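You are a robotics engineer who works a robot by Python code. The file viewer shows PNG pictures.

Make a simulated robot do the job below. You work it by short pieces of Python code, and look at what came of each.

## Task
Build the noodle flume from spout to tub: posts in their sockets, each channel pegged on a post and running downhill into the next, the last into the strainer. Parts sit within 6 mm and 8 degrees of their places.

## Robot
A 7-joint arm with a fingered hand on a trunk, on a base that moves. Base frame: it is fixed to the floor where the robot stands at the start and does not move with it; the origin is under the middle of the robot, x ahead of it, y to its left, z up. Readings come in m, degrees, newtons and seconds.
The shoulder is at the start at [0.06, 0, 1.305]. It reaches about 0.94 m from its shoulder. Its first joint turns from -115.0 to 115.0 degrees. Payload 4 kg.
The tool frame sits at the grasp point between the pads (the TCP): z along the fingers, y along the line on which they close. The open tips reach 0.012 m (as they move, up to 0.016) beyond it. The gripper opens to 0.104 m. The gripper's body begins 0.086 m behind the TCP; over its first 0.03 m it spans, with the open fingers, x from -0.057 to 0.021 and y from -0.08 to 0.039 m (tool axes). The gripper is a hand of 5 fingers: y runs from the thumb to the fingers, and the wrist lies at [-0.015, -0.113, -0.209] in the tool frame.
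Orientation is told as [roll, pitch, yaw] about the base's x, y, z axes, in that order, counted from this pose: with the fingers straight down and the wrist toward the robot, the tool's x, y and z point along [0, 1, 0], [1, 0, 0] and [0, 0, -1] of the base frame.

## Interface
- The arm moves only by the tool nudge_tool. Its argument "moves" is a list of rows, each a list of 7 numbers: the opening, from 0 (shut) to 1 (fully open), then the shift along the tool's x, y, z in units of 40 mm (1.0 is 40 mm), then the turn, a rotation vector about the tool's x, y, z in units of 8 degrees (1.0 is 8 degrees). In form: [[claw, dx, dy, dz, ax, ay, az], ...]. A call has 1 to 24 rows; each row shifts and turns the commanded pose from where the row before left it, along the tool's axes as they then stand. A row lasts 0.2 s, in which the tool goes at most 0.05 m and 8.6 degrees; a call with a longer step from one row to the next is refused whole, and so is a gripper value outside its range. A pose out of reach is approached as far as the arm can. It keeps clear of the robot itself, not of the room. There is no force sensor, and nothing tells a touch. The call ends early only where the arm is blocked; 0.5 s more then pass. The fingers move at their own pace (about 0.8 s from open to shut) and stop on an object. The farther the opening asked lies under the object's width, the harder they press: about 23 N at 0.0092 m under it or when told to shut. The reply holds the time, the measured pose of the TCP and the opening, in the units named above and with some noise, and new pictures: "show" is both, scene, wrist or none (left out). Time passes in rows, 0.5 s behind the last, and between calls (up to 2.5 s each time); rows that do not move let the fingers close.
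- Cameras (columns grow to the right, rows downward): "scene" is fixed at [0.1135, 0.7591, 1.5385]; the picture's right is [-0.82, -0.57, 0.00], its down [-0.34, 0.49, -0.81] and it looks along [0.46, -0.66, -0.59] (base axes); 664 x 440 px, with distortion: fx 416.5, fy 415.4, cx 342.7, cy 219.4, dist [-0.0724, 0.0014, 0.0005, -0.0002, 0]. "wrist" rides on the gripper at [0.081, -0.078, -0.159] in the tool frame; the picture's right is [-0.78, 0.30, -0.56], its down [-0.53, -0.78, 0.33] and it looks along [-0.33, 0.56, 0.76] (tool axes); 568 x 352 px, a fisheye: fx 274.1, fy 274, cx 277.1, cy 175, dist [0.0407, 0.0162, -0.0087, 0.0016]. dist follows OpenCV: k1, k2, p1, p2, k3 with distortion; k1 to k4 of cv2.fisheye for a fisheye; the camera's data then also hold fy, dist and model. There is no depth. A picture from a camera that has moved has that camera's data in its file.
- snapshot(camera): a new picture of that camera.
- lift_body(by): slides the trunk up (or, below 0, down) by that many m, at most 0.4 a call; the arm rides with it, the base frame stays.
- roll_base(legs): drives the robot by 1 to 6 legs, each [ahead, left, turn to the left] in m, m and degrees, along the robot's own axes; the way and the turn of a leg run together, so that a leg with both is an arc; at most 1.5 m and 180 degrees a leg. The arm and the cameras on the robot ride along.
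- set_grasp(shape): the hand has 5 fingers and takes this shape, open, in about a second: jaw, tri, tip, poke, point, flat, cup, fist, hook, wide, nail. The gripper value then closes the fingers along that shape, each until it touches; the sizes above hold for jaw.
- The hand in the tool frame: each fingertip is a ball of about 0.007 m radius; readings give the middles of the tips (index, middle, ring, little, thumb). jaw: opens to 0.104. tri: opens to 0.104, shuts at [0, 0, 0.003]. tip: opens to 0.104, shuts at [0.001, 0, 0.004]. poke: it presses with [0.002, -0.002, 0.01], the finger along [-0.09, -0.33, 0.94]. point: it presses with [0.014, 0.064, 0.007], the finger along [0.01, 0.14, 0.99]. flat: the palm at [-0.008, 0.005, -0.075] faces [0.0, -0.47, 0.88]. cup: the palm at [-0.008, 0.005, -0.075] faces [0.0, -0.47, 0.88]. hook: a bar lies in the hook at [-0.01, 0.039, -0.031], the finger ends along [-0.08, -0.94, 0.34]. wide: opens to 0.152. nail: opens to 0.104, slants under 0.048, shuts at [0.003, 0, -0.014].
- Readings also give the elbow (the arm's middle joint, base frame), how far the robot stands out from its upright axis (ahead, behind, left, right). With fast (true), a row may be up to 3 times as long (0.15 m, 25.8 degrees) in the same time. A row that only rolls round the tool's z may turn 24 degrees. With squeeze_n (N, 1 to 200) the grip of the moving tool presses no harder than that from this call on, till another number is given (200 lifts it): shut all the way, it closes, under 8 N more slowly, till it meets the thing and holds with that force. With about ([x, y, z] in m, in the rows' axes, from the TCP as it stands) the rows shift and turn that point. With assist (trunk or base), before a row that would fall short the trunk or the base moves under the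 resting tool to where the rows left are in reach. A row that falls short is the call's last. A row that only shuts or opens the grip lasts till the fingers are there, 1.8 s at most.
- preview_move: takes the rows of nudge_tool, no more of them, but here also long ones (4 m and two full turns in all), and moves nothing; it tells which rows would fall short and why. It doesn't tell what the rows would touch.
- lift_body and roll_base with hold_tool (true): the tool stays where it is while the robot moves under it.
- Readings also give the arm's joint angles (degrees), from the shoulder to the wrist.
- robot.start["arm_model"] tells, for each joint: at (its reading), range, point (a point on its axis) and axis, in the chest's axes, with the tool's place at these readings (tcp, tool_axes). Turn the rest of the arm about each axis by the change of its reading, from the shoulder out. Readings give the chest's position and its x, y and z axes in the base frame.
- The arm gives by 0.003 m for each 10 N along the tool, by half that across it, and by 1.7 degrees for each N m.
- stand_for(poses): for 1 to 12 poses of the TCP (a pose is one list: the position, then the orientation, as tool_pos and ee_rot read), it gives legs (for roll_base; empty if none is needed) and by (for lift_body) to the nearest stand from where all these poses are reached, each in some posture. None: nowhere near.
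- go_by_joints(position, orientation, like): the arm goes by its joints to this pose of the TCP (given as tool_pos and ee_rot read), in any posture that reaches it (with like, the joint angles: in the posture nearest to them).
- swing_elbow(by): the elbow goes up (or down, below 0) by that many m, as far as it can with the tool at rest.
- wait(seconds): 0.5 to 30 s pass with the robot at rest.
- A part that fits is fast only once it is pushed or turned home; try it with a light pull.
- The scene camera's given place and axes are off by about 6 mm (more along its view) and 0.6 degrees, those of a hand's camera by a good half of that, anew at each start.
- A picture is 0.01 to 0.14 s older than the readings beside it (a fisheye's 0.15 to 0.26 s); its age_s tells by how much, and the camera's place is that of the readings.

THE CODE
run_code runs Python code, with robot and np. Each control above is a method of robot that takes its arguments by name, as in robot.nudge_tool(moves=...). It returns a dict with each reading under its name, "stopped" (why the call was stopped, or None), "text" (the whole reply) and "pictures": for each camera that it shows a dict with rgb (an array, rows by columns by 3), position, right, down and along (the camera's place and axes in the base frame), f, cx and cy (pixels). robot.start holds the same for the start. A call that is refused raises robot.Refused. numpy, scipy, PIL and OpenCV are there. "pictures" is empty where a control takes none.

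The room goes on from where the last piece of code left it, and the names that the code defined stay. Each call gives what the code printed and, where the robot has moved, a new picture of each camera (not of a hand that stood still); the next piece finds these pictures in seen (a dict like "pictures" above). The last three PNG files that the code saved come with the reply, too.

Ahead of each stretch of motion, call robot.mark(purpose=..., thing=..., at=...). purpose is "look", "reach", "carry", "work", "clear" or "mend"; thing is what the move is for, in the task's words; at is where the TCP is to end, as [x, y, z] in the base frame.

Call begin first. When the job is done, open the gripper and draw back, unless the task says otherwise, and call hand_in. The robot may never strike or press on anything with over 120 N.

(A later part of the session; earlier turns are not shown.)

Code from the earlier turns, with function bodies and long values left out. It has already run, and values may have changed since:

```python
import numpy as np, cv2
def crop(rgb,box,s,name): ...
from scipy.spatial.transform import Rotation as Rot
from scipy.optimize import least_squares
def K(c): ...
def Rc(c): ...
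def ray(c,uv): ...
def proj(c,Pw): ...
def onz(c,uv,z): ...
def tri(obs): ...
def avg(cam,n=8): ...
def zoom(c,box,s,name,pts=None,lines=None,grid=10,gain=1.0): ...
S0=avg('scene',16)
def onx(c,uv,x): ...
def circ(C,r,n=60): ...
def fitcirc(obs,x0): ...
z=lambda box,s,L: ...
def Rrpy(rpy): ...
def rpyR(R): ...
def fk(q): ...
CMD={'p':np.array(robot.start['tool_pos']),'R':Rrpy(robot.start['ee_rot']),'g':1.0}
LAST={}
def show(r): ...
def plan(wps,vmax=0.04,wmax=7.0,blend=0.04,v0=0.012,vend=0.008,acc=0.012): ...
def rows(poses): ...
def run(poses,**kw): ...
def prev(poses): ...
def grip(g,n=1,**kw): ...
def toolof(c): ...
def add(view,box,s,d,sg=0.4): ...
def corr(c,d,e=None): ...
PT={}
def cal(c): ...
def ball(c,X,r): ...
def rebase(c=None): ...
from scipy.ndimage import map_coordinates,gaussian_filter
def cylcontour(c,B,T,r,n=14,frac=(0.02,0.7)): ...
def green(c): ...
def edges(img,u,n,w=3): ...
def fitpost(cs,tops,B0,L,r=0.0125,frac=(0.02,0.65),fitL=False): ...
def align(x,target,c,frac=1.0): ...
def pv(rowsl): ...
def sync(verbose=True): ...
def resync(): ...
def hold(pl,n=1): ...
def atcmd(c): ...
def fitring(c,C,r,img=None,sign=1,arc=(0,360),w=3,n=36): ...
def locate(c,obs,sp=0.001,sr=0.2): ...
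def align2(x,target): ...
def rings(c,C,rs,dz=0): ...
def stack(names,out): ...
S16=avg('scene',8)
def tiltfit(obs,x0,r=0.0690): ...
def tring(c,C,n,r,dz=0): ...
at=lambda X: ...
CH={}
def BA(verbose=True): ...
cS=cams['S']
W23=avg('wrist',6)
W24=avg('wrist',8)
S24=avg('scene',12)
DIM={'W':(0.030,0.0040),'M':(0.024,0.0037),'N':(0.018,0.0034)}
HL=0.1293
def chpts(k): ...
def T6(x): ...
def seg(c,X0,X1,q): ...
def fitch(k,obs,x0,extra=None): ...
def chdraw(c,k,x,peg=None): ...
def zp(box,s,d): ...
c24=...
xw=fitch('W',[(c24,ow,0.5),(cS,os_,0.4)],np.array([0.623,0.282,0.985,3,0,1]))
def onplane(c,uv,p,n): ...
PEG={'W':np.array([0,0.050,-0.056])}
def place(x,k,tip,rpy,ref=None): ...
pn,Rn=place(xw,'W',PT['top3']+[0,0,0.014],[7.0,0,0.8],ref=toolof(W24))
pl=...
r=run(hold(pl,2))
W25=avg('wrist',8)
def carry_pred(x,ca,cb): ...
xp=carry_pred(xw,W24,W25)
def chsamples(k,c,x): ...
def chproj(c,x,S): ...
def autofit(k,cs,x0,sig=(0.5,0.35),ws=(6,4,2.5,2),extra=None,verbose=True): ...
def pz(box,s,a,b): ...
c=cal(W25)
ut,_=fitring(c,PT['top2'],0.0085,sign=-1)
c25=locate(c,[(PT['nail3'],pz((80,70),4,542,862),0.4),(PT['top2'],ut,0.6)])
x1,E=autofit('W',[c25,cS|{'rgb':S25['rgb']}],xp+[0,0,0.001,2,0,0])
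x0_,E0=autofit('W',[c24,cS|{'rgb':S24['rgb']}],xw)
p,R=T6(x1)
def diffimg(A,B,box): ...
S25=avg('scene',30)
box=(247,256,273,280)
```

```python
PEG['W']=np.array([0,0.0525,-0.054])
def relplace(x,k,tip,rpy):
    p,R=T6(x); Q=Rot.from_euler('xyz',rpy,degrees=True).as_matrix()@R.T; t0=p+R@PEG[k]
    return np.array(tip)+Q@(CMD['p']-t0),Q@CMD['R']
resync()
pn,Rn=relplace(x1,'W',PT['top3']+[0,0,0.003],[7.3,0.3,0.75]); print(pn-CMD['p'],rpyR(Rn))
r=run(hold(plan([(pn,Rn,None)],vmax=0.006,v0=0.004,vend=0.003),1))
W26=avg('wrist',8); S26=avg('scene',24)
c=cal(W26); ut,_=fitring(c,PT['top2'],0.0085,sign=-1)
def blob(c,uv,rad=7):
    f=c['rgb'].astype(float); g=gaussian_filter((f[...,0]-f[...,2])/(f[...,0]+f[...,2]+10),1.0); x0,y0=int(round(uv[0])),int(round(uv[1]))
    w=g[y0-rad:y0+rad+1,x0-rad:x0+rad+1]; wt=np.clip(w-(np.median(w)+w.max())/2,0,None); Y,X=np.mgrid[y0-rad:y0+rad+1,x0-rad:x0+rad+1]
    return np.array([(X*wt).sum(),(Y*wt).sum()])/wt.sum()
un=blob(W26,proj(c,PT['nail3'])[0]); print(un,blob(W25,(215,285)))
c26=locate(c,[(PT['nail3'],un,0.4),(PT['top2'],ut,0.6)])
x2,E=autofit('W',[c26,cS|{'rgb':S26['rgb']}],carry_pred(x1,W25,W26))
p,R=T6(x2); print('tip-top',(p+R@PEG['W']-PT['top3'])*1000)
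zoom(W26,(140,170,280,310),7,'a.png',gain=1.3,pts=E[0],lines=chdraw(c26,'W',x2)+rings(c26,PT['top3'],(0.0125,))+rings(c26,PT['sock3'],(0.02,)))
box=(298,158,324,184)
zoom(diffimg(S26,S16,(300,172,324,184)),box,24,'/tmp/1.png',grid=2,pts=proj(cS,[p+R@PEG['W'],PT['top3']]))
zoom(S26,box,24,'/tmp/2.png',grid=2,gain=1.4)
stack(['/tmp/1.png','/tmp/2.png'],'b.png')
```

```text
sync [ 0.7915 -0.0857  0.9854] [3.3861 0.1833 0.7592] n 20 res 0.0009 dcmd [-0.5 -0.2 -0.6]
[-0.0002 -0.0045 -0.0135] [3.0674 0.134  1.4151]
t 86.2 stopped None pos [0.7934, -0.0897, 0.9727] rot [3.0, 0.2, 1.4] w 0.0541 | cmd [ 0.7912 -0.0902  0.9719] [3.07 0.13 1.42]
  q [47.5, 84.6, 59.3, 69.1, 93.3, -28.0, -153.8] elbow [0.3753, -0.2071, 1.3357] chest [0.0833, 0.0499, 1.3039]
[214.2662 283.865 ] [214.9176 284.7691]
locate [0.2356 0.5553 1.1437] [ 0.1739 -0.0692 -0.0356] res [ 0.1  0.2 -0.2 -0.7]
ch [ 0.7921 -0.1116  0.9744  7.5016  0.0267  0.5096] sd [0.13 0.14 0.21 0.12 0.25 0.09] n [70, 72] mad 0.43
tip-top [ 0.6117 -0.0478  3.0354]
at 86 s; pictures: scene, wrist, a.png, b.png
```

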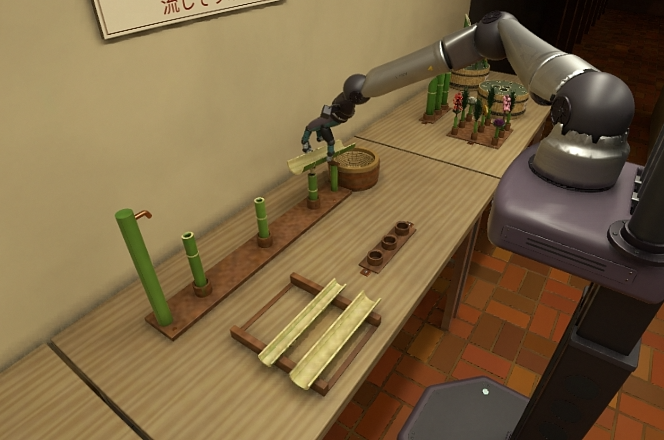

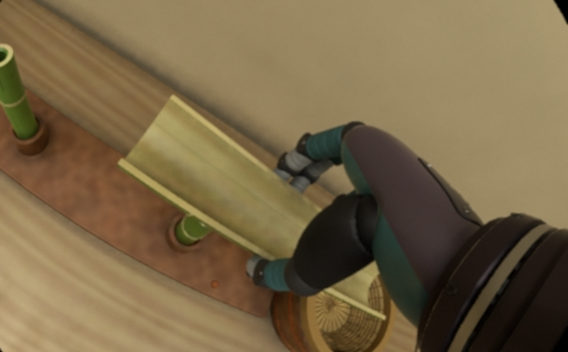

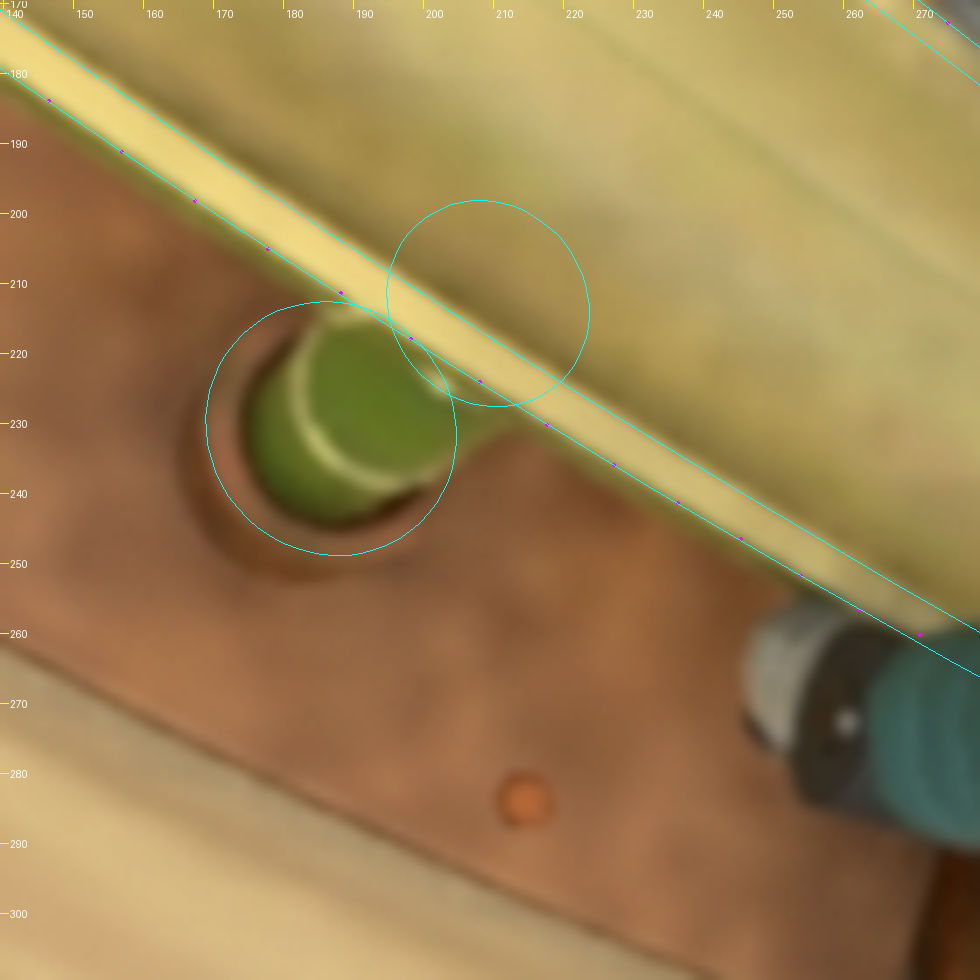

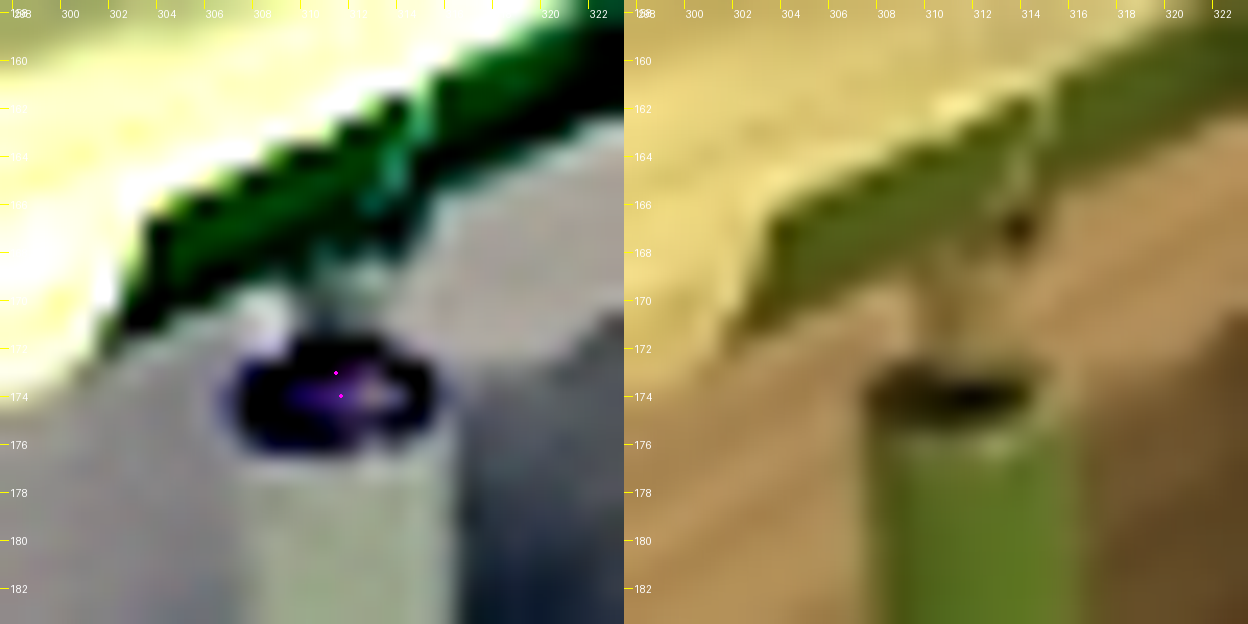

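```python
p=CMD['p'].copy(); d=np.array([-0.0006,0,0])
pl=plan([(p+d+[0,0,-0.008],None,None,0.003),(p+d+[0,0,-0.0215],None,None,0.005)],v0=0.003,vend=0.002,blend=0.002)
r=run(hold(pl,1)); print(r['fingertips'])
W27=avg('wrist',8); S27=avg('scene',16)
c=cal(W27); un=blob(W27,proj(c,PT['nail3'])[0])
c27=locate(c,[(PT['nail3'],un,0.4)])
x3,E=autofit('W',[c27,cS|{'rgb':S27['rgb']}],carry_pred(x2,W26,W27))
p,R=T6(x3); print('tip-top',(p+R@PEG['W']-PT['top3'])*1000)
zoom(W27,(80,70,420,340),4,'a.png',grid=20,pts=E[0],lines=chdraw(c27,'W',x3)+rings(c27,PT['top3'],(0.0125,))+rings(c27,PT['sock3'],(0.02,)))
zoom(S27,(278,135,385,200),12,'b.png',gain=1.3)
```

```text
t 88.0 stopped None pos [0.7905, -0.0873, 0.9512] rot [3.0, 0.2, 1.3] w 0.0538 | cmd [ 0.7906 -0.0902  0.9504] [3.07 0.13 1.42]
  q [46.8, 86.3, 57.7, 68.4, 91.5, -26.2, -152.3] elbow [0.3795, -0.2016, 1.3265] chest [0.0831, 0.0501, 1.3039]
[[0.008, 0.0349, 0.0038], [-0.0076, 0.0347, 0.0041], [-0.0246, -0.0041, -0.0665], [-0.0368, -0.0044, -0.0718], [-0.0005, -0.0335, 0.0028]]
locate [-0.72    0.4218 -0.2506] [ 0.1053  0.1597 -0.0337] res [-0.3  0.2]
ch [ 0.7908 -0.1106  0.9541  7.0197  0.0263  0.5002] sd [0.14 0.16 0.24 0.13 0.28 0.09] n [69, 74] mad 0.49
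tip-top [ -0.6733   0.5698 -17.7941]
at 88 s; pictures: scene, wrist, a.png, b.png
```

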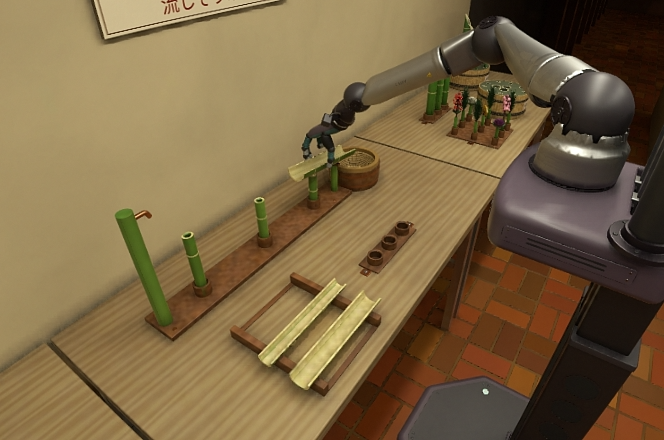

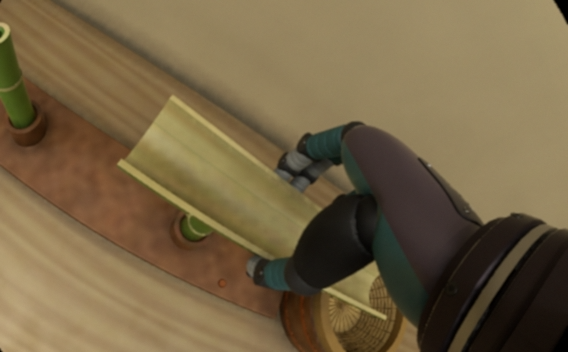

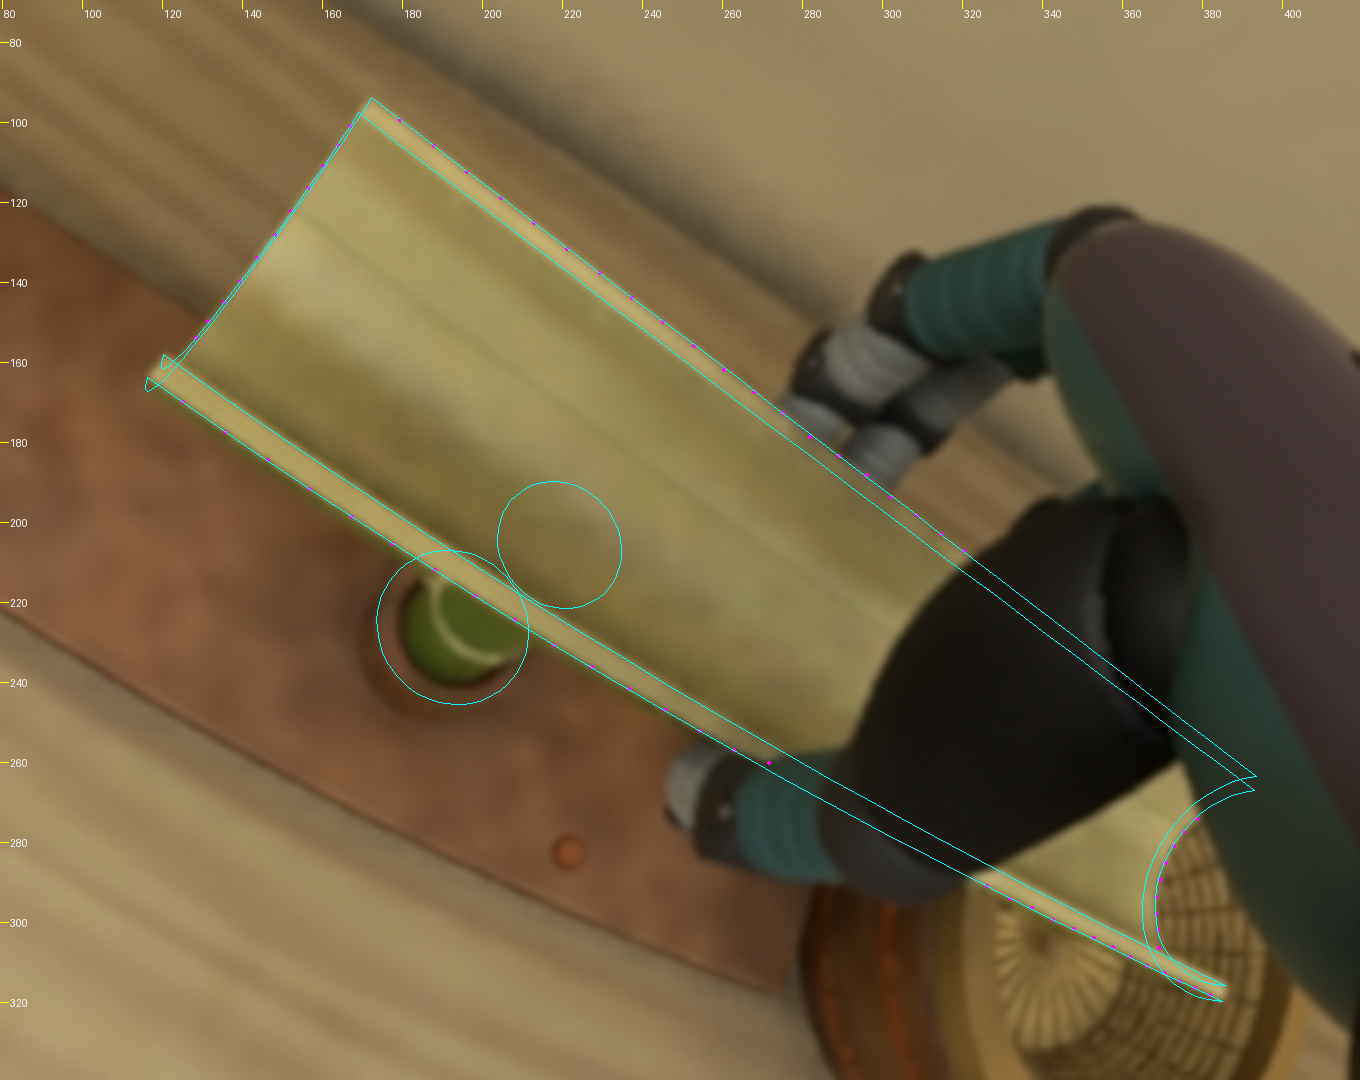

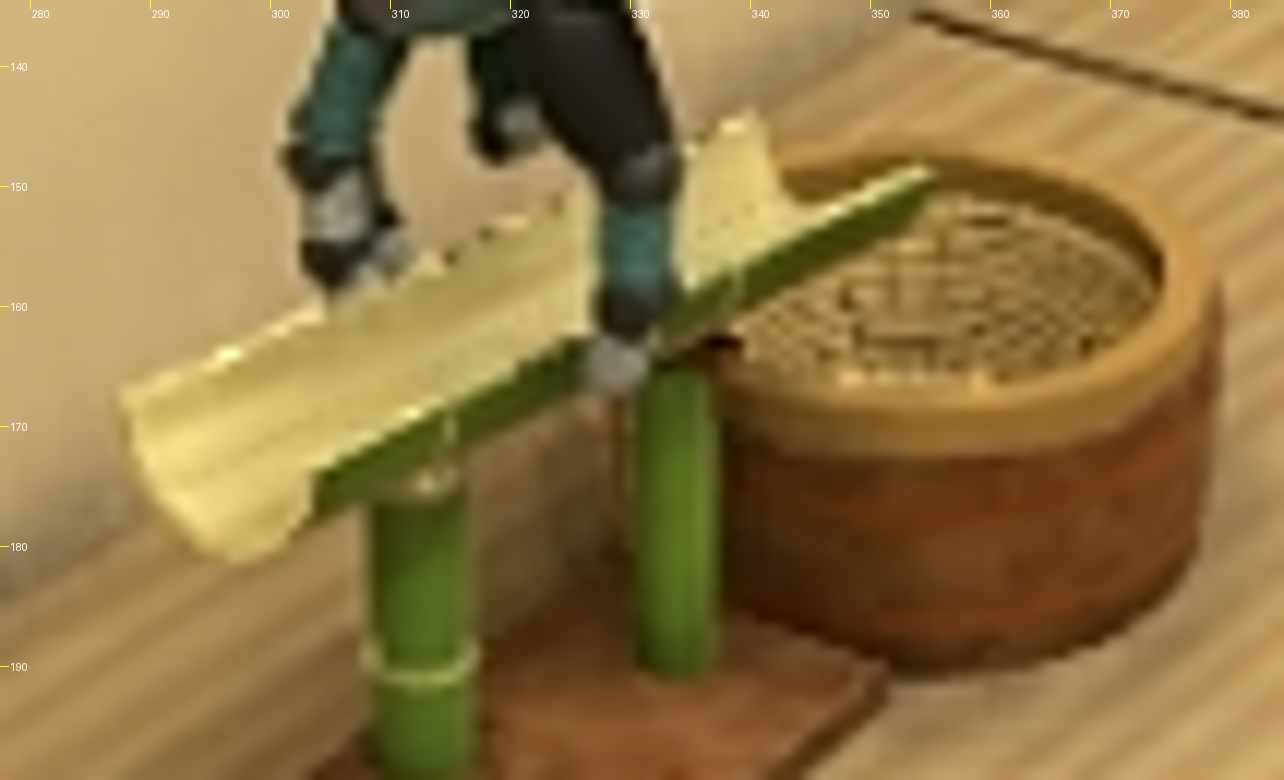

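```python
p=CMD['p'].copy();R=CMD['R'].copy(); q=p+[0,0,-0.0025]
r=run([(q,R,0.49),(q,R,0.49),(q,R,0.49),(q+[0,0,0.001],R,0.62),(q+[0,0,0.002],R,0.74),(q+[0,0,0.004],R,0.74)])
robot.mark(purpose='clear',thing='wide channel',at=[0.79,-0.09,1.0])
pl=plan([(p+[0,-0.003,0.05],None,0.74)],vmax=0.02,v0=0.008,vend=0.02); run(pl)
resync()
a=(PT['chMfar']+PT['chMdn'])/2; a[2]=0.851; CH['M']=(a,a+[-0.0047,0.2585,0])
a,b=CH['M']; u=(b-a)/np.linalg.norm(b-a); GM=(a+b)/2+0.014*u; print(GM)
robot.mark(purpose='reach',thing='medium channel',at=[float(GM[0]),float(GM[1]),0.847])
pl=plan([([0.72,-0.03,1.015],None,0.7),([GM[0]+0.015,GM[1]-0.02,0.95],[0,0,1],0.62),([GM[0],GM[1]-0.002,0.885],[0,0,1],0.62,0.025)],blend=0.04,vmax=0.045,v0=0.02)
t=robot.preview_move(moves=rows(pl[:24]))['text']; print(len(pl),t)
if 'every row' in t:
    r=run(hold(pl,2))
    W28=avg('wrist',8); S28=avg('scene',12); print(toolof(W28)[0],rpyR(toolof(W28)[1]))
    c=cal(W28)
    xm0=np.r_[(a+b)/2,0,0,1.04]; xn0=np.r_[(CH['N'][0]+CH['N'][1])/2,0,0,1.05]
    zoom(W28,(60,40,420,340),4,'a.png',grid=20,lines=chdraw(c,'M',xm0)+chdraw(c,'N',xn0))
    zoom(S28,(278,135,385,200),12,'b.png',gain=1.3,lines=chdraw(cS,'W',x3))
```

```text
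t 89.8 stopped None pos [0.79, -0.0893, 0.9511] rot [3.0, 0.2, 1.3] w 0.0781 | cmd [ 0.7906 -0.0902  0.9519] [3.07 0.13 1.42]
  q [46.8, 86.3, 57.9, 68.2, 91.8, -26.3, -152.7] elbow [0.3775, -0.2063, 1.3265] chest [0.0832, 0.05, 1.3039]
t 90.9 stopped None pos [0.7908, -0.0938, 1.0024] rot [3.0, 0.2, 1.3] w 0.0781 | cmd [ 0.7906 -0.0932  1.0004] [3.07 0.13 1.42]
  q [48.8, 81.9, 61.0, 70.8, 95.3, -30.1, -155.0] elbow [0.367, -0.2104, 1.3532] chest [0.083, 0.05, 1.3039]
sync [ 0.7909 -0.0925  1.0006] [3.0823 0.1074 1.5175] n 20 res 0.0014 dcmd [0.3 0.7 0.1]
[0.4316 0.3345 0.851 ]
17 every row is in reach
fingertips at the last pose, as now bent (base frame): [[0.477, 0.343, 0.881], [0.477, 0.326, 0.881], [0.425, 0.308, 0.94], [0.425, 0.296, 0.947], [0.385, 0.332, 0.882]]
t 95.5 stopped None pos [0.4322, 0.3337, 0.8837] rot [0.0, 0.2, 1.0] w 0.0657 | cmd [0.4316 0.3325 0.885 ] [0. 0. 1.]
  q [2.1, 101.9, 58.0, 113.7, 33.0, -87.6, -53.4] elbow [0.481, 0.0399, 1.2323] chest [0.0817, 0.0524, 1.3052]
[0.4331 0.3349 0.8838] [-0.1865  0.253   1.0458]
at 95 s; pictures: scene, wrist, a.png, b.png
```

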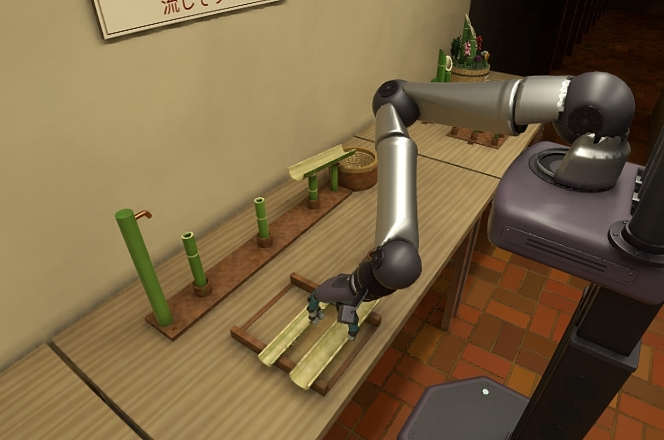

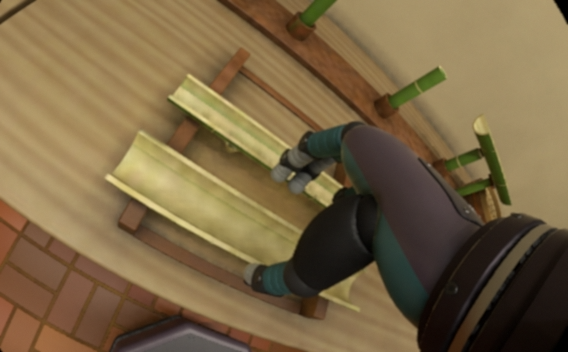

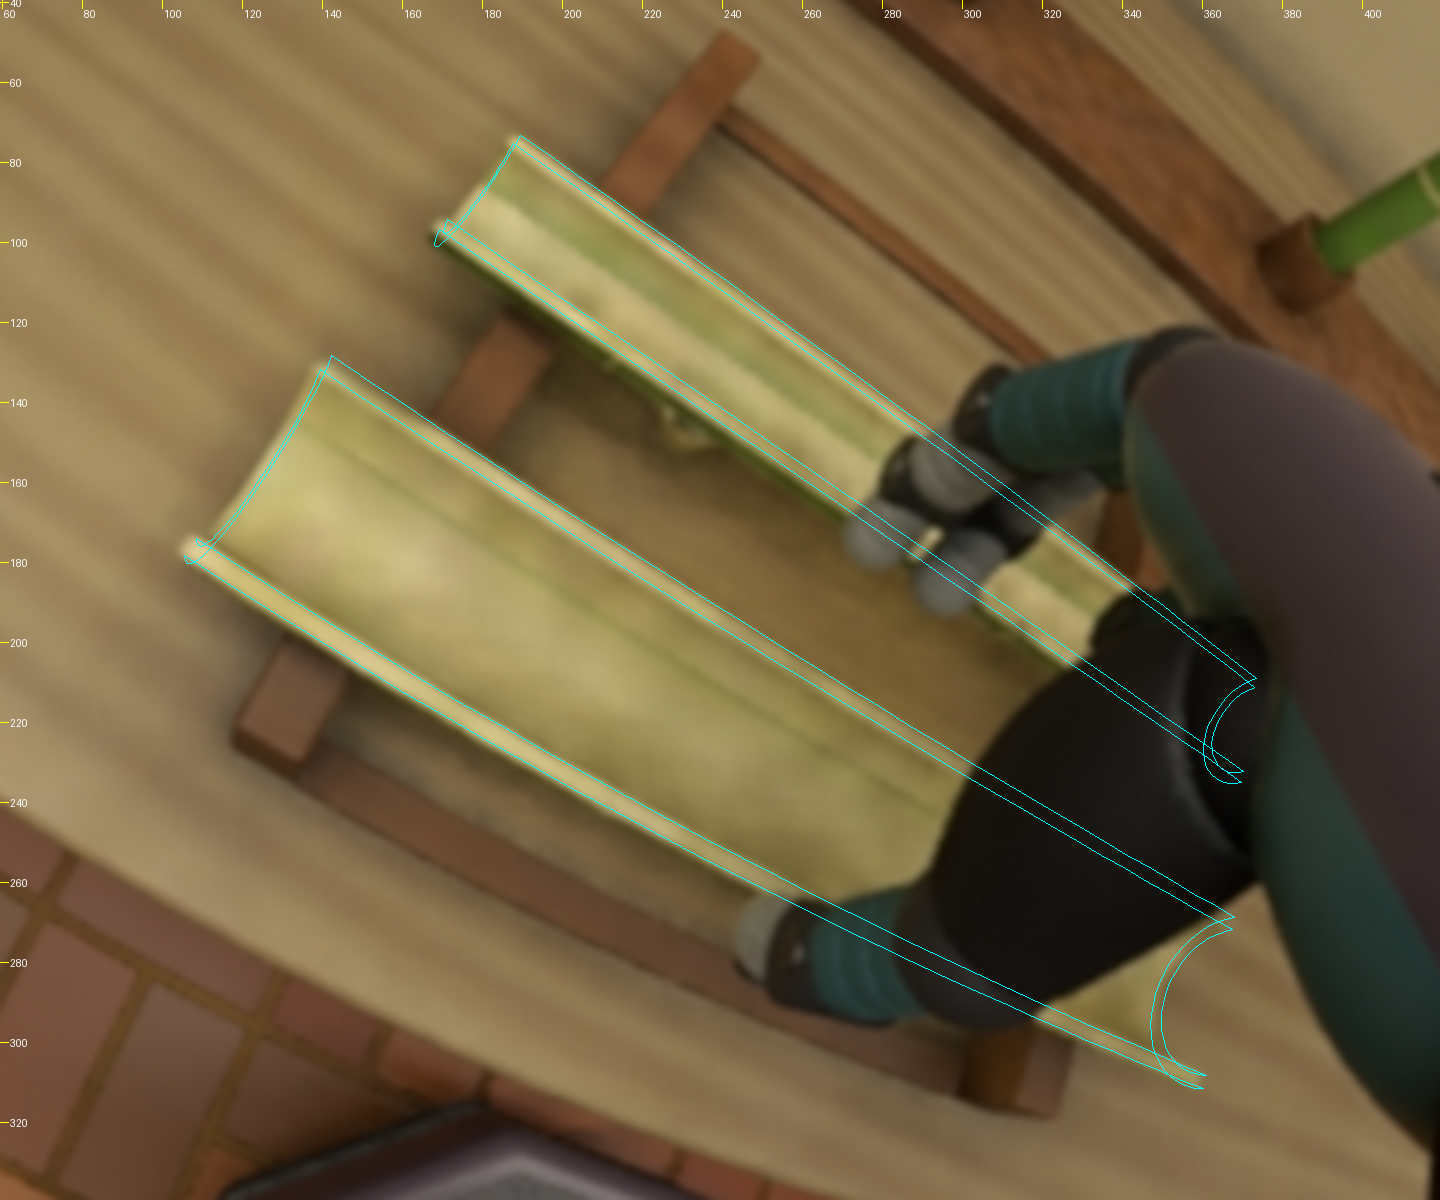

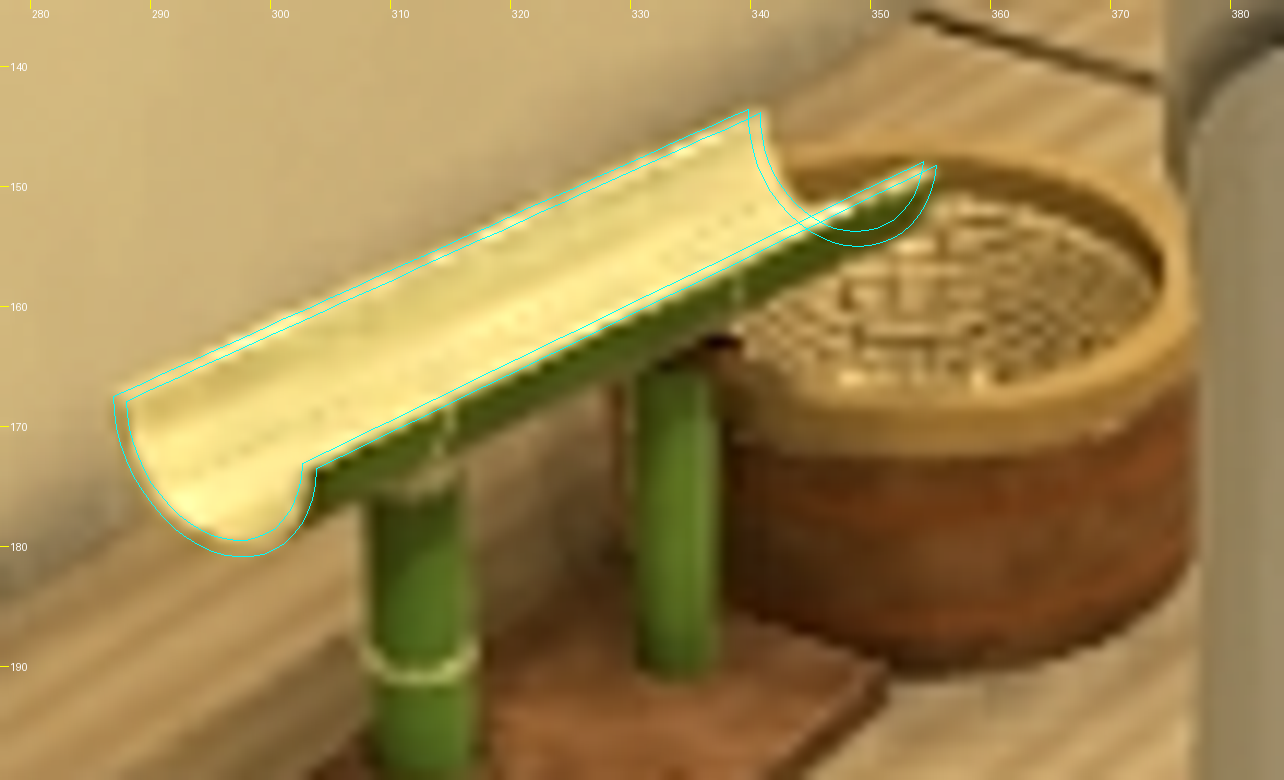

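```python
xm,_=autofit('M',[cal(W28),cS|{'rgb':S0['rgb']}],xm0)
xn,_=autofit('N',[cal(W28),cS|{'rgb':S0['rgb']}],xn0)
xw0,_=autofit('W',[cal(W23),cS|{'rgb':S0['rgb']}],np.r_[(CH['W'][0]+CH['W'][1])/2,0,0,1.0])
pm=toolof(W28)[0]; err=(pm+np.array(LAST['tool_pos']))/2-CMD['p']; print(err)
p,R=T6(xm); g=p+R@[0,0.014,0]+[-0.0005,0,-0.002]-err; print(g)
pl=plan([(g+[0,0,0.015],[0,0,1],0.61),(g,None,0.6,0.008)],vmax=0.012,vend=0.004,blend=0.006)
gM=(0.048-0.009)/0.1045
r=run(hold(pl,1)+[(g,pl[-1][1],0.48)]+[(g,pl[-1][1],gM)]*3); print(r['fingertips'])
if 0.036<r['gripper_width']<0.048:
    p=CMD['p'].copy()
    robot.mark(purpose='carry',thing='medium channel',at=[0.788,0.12,0.98])
    pl=plan([(p+[0,0,0.05],None,None,0.015),(p+[0.13,-0.06,0.16],[4,0,1],None)],vmax=0.035,v0=0.004,vend=0.008,blend=0.025,acc=0.008)
    r=run(hold(pl,2)); print(r['fingertips'])
    W29=avg('wrist',8); S29=avg('scene',16); print(toolof(W29)[0],rpyR(toolof(W29)[1]))
    pt,Rt=toolof(W29); xg=np.r_[pt+Rt@[-0.014,0,-0.003],rpyR(Rt)+[2,0,0]]
    xm1,E=autofit('M',[cal(W29),cS|{'rgb':S29['rgb']}],xg,ws=(9,6,4,2.5,2))
    zoom(W29,(80,70,420,340),4,'a.png',grid=20,pts=E[0],lines=chdraw(cal(W29),'M',xm1))
    u=proj(cS,xm1[:3])[0].astype(int)
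    zoom(S29,(u[0]-70,u[1]-50,u[0]+70,u[1]+55),9,'b.png',gain=1.2,lines=chdraw(cS,'M',xm1))
```

```text
ch [0.4309 0.3214 0.8523 0.79   0.2569 1.3027] sd [0.12 0.13 0.28 0.13 0.37 0.07] n [73, 95] mad 0.43
ch [ 0.5159  0.3227  0.8456 -0.4058 -1.6591  0.7843] sd [0.29 0.25 0.41 0.17 0.41 0.12] n [53, 94] mad 0.52
ch [0.5985 0.3235 0.8592 0.3978 2.5562 1.2337] sd [0.16 0.14 0.29 0.17 0.29 0.09] n [61, 92] mad 0.58
[ 0.0011  0.0018 -0.0012]
[0.429  0.3336 0.8517]
t 98.8 stopped None pos [0.4294, 0.3332, 0.8512] rot [-0.1, 0.5, 1.0] w 0.0425 | cmd [0.429  0.3336 0.8517] [0. 0. 1.]
  q [1.2, 105.2, 54.9, 110.3, 29.7, -85.7, -51.9] elbow [0.4779, 0.0434, 1.2146] chest [0.0817, 0.0525, 1.3055]
[[0.0083, 0.0286, 0.0033], [-0.0094, 0.0291, 0.0049], [-0.0247, -0.0065, -0.0642], [-0.0363, -0.0066, -0.0688], [-0.0001, -0.0293, 0.0035]]
t 101.9 stopped None pos [0.5595, 0.2725, 1.0132] rot [3.7, 0.2, 1.0] w 0.0433 | cmd [0.559  0.2736 1.0117] [4. 0. 1.]
  q [23.6, 84.0, 70.8, 116.5, 47.7, -72.3, -74.1] elbow [0.46, -0.0867, 1.3397] chest [0.082, 0.0524, 1.3036]
[[0.0088, 0.0288, 0.0046], [-0.0079, 0.0291, 0.0039], [-0.0257, -0.0038, -0.0663], [-0.0377, -0.0059, -0.071], [-0.0001, -0.0293, 0.0035]]
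[0.5585 0.2732 1.0133] [3.6849 0.118  0.966 ]
ch [ 0.5586  0.2613  1.0138  5.192  -0.4932  1.4937] sd [0.17 0.21 0.28 0.16 0.35 0.1 ] n [69, 78] mad 0.62
at 102 s; pictures: scene, wrist, a.png, b.png
```

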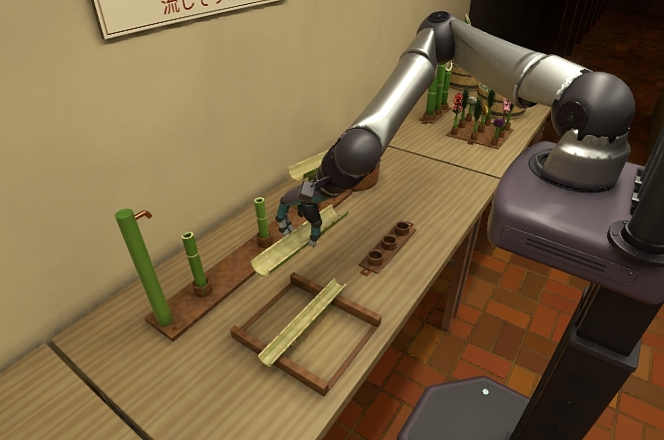

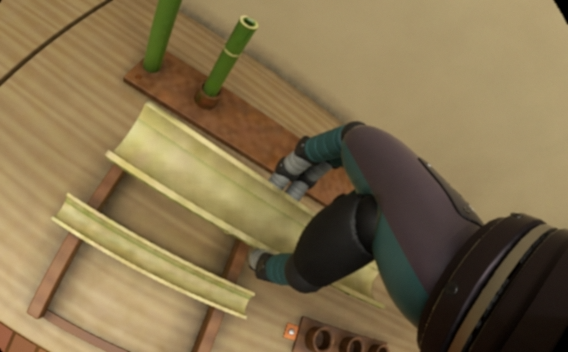

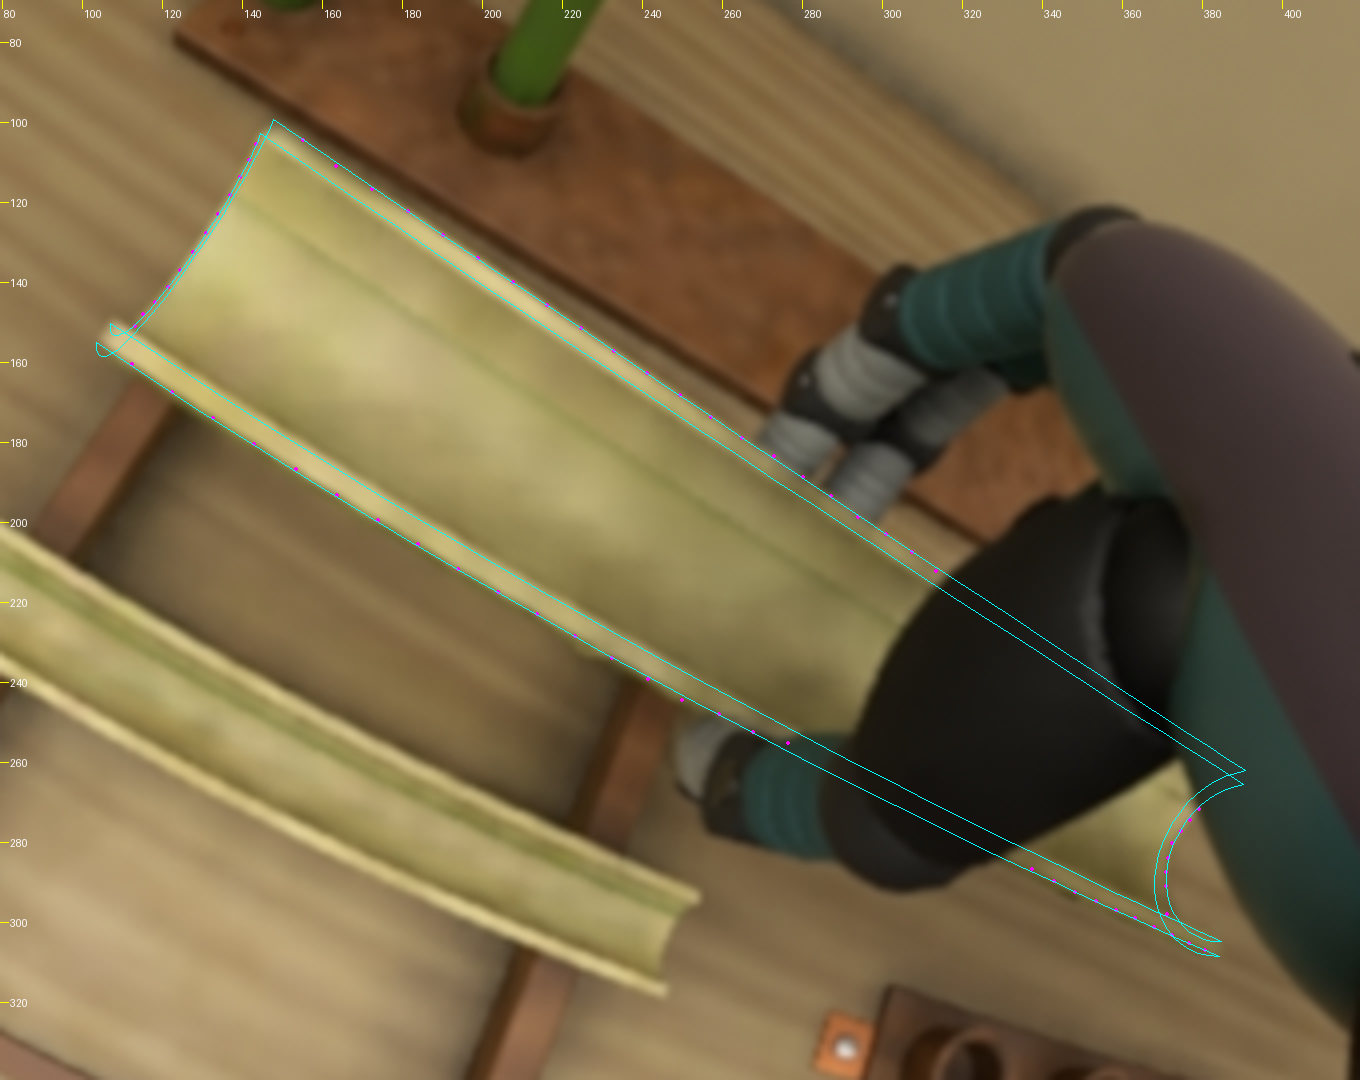

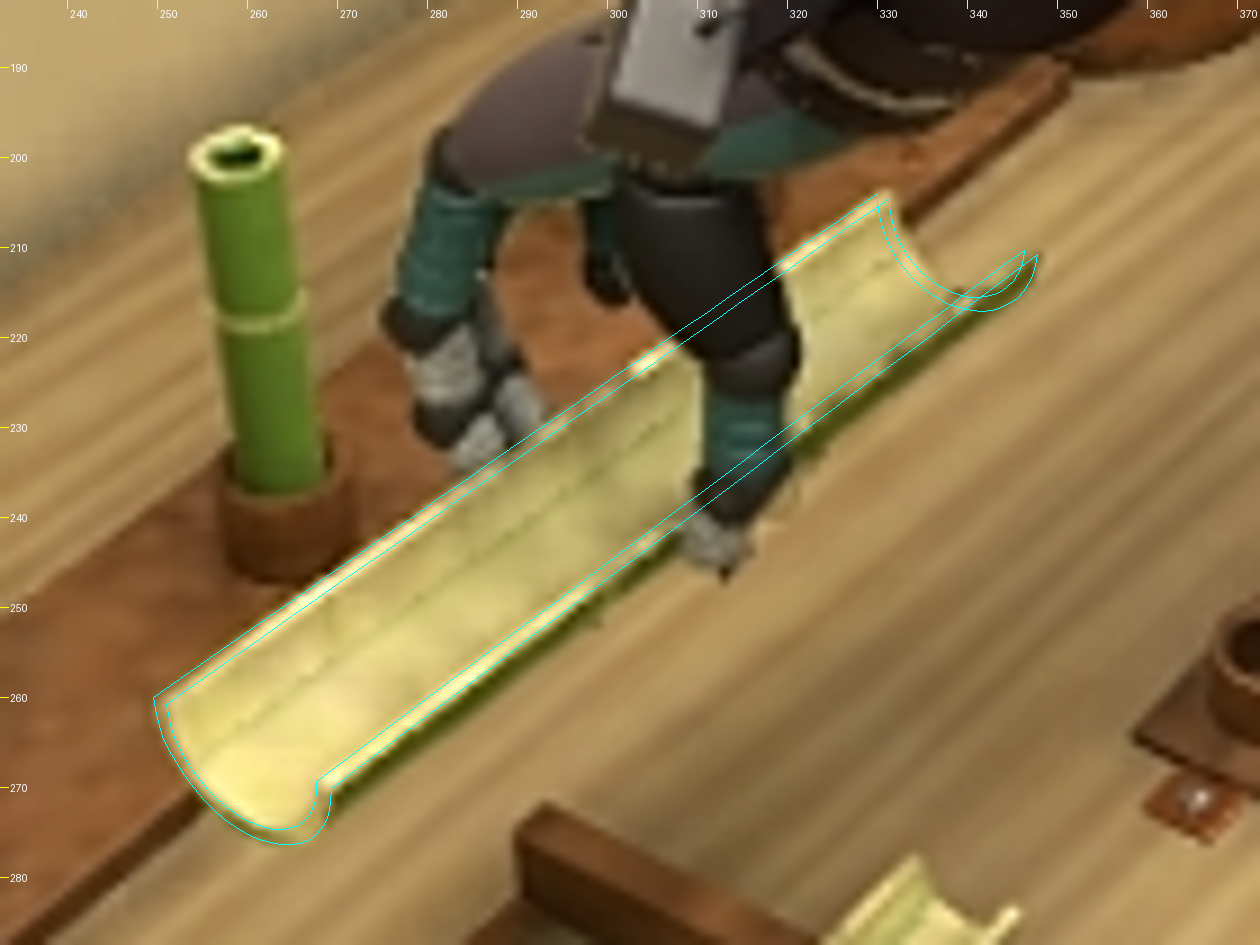

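```python
S29=avg('scene',30)
p,R=T6(xm1)
cand=[p+R@[0,s*0.0525,zz] for s in(1,-1) for zz in(-0.030,-0.048)]
box=(275,215,340,270)
zoom(diffimg(S29,S27,(300,250,340,270)),box,16,'a.png',grid=5,pts=proj(cS,cand))
zoom(S29,box,16,'b.png',grid=5,gain=1.3)
zoom(W28,(190,110,270,180),12,'c.png',gain=1.6,grid=10)
print(proj(cS,cand))
```

```text
[[286.9317 257.421 ]
 [287.1258 264.5515]
 [318.3127 233.6562]
 [318.1475 240.4609]]
at 102 s; pictures: a.png, b.png, c.png
```

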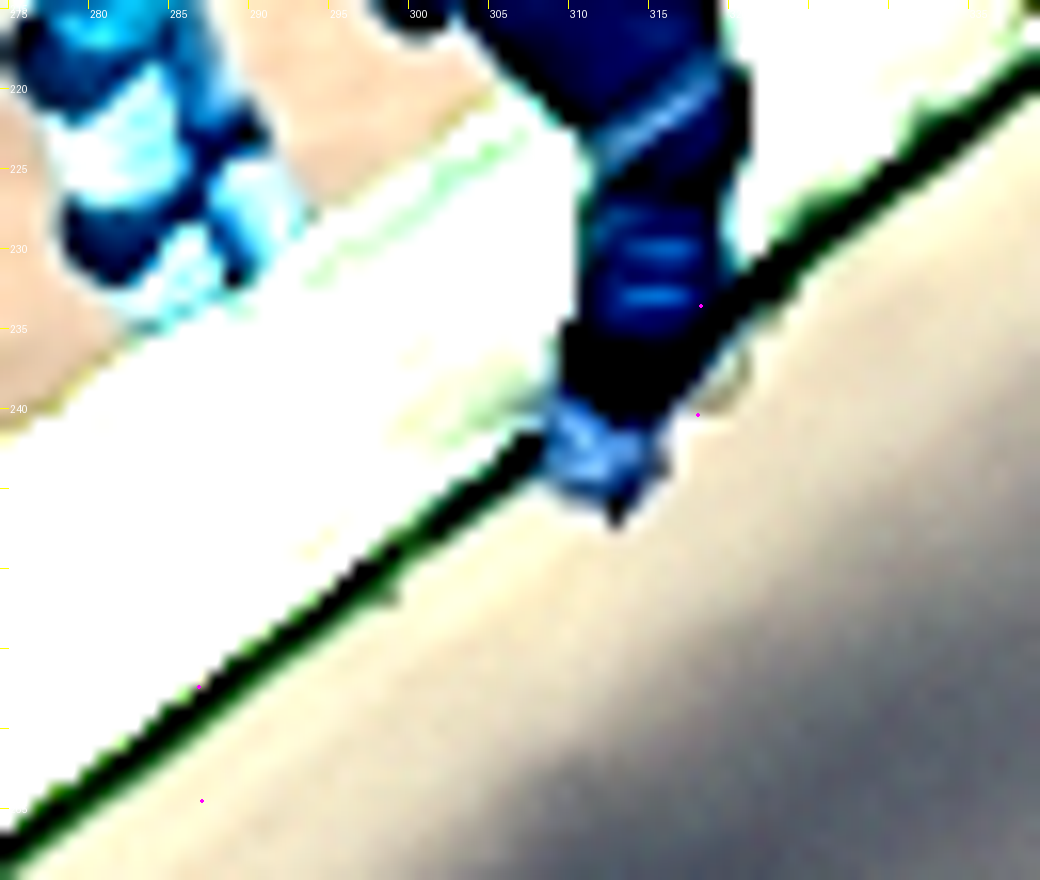

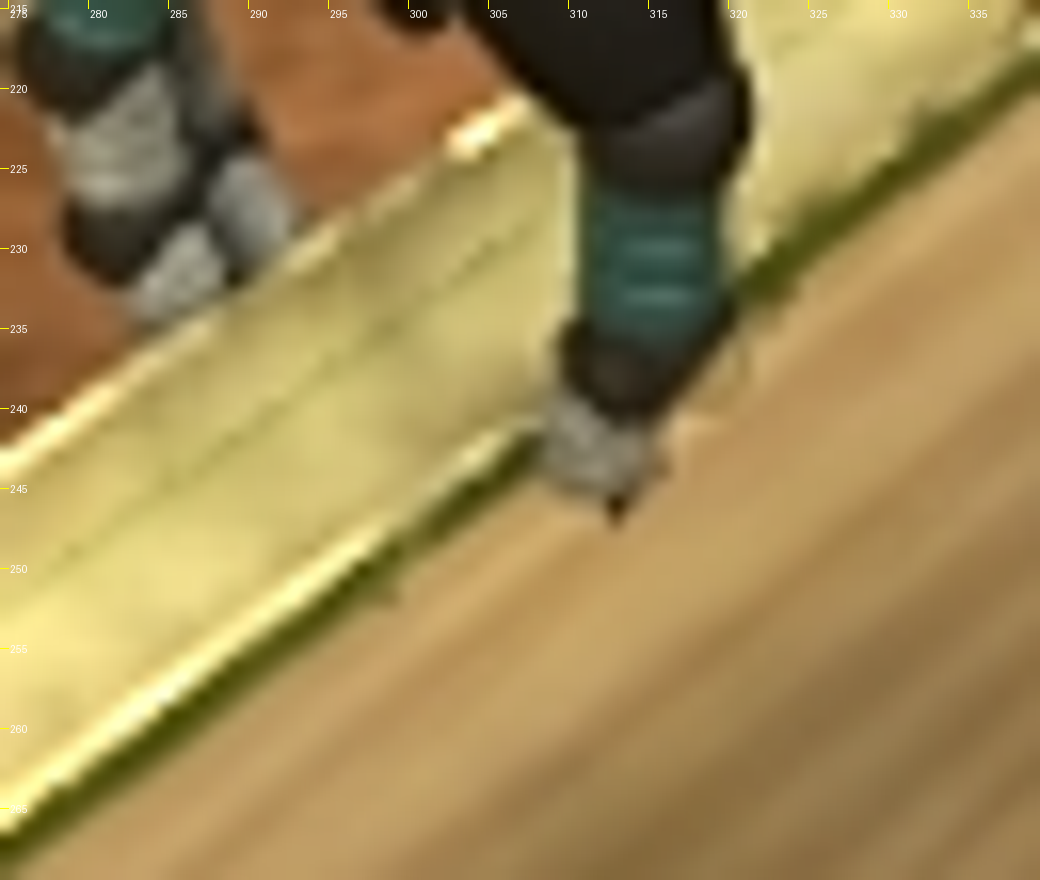

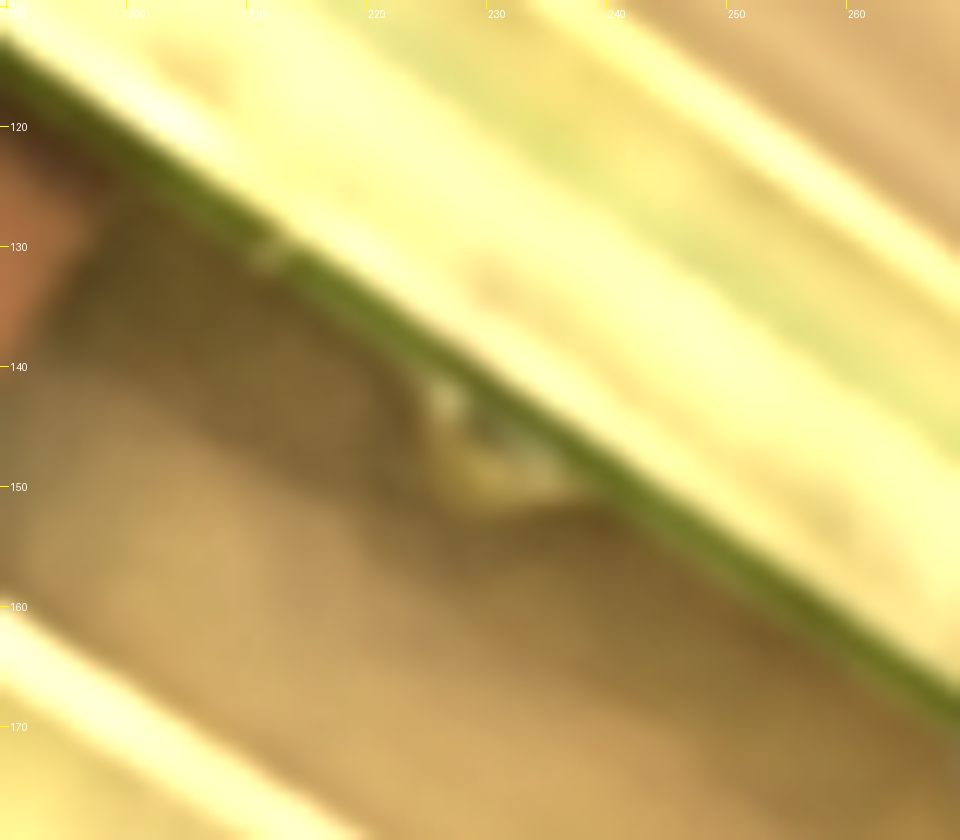

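```python
resync()
print('wall',[onz(cS,u,0.798) for u in [(110,298),(250,203),(330,152)]])
print(LAST['stands out'],LAST['robot x, y, heading'])
def turnposes(sg,end,n=24,roll0=4):
    p0=CMD['p']; out=[]
    for k in range(1,n+1):
        s=k/n; out.append((p0+(np.array(end)-p0)*s,Rot.from_euler('z',sg*180*s,degrees=True).as_matrix()@CMD['R'],CMD['g']))
    return out
for sg in(1,-1):
    for end in([0.60,0.13,1.05],[0.55,0.13,1.05]):
        print(sg,end,robot.preview_move(moves=rows(turnposes(sg,end)))['text'][:700]);print()
print(robot.stand_for(poses=[[0.788,0.10,0.985,-9,0,181],[0.788,0.10,1.03,-9,0,181],[0.70,0.10,1.05,-9,0,181]])['text'])
```

```text
sync [0.5593 0.2739 1.0122] [3.9139 0.0923 0.8974] n 25 res 0.0011 dcmd [0.3 0.4 0.5]
wall [array([0.9702, 0.5247, 0.798 ]), array([0.9805, 0.0334, 0.798 ]), array([ 0.9779, -0.3913,  0.798 ])]
[0.545, 0.276, 0.276, 0.276] [0.0815, 0.0509, 0.0]
1 [0.6, 0.13, 1.05] every row is in reach
fingertips at the last pose, as now bent (base frame): [[0.571, 0.12, 1.046], [0.571, 0.137, 1.045], [0.604, 0.159, 1.114], [0.606, 0.171, 1.118], [0.629, 0.13, 1.047]]

1 [0.55, 0.13, 1.05] every row is in reach
fingertips at the last pose, as now bent (base frame): [[0.522, 0.12, 1.046], [0.521, 0.137, 1.045], [0.554, 0.159, 1.114], [0.556, 0.171, 1.118], [0.579, 0.13, 1.047]]

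-1 [0.6, 0.13, 1.05] every row is in reach
fingertips at the last pose, as now bent (base frame): [[0.571, 0.12, 1.046], [0.571, 0.137, 1.045], [0.604, 0.159, 1.114], [0.606, 0.172, 1.118], [0.629, 0.13, 1.047]]

-1 [0.55, 0.13, 1.05] every row is in reach
fingertips at the last pose, as now bent (base frame): [[0.522, 0.12, 1.047], [0.521, 0.137, 1.045], [0.554, 0.159, 1.114], [0.556, 0.171, 1.118], [0.579, 0.13, 1.047]]

legs: [[0.225, 0.0, 0.0]]
by: 0.0
at 102 s; pictures: scene, wrist
```

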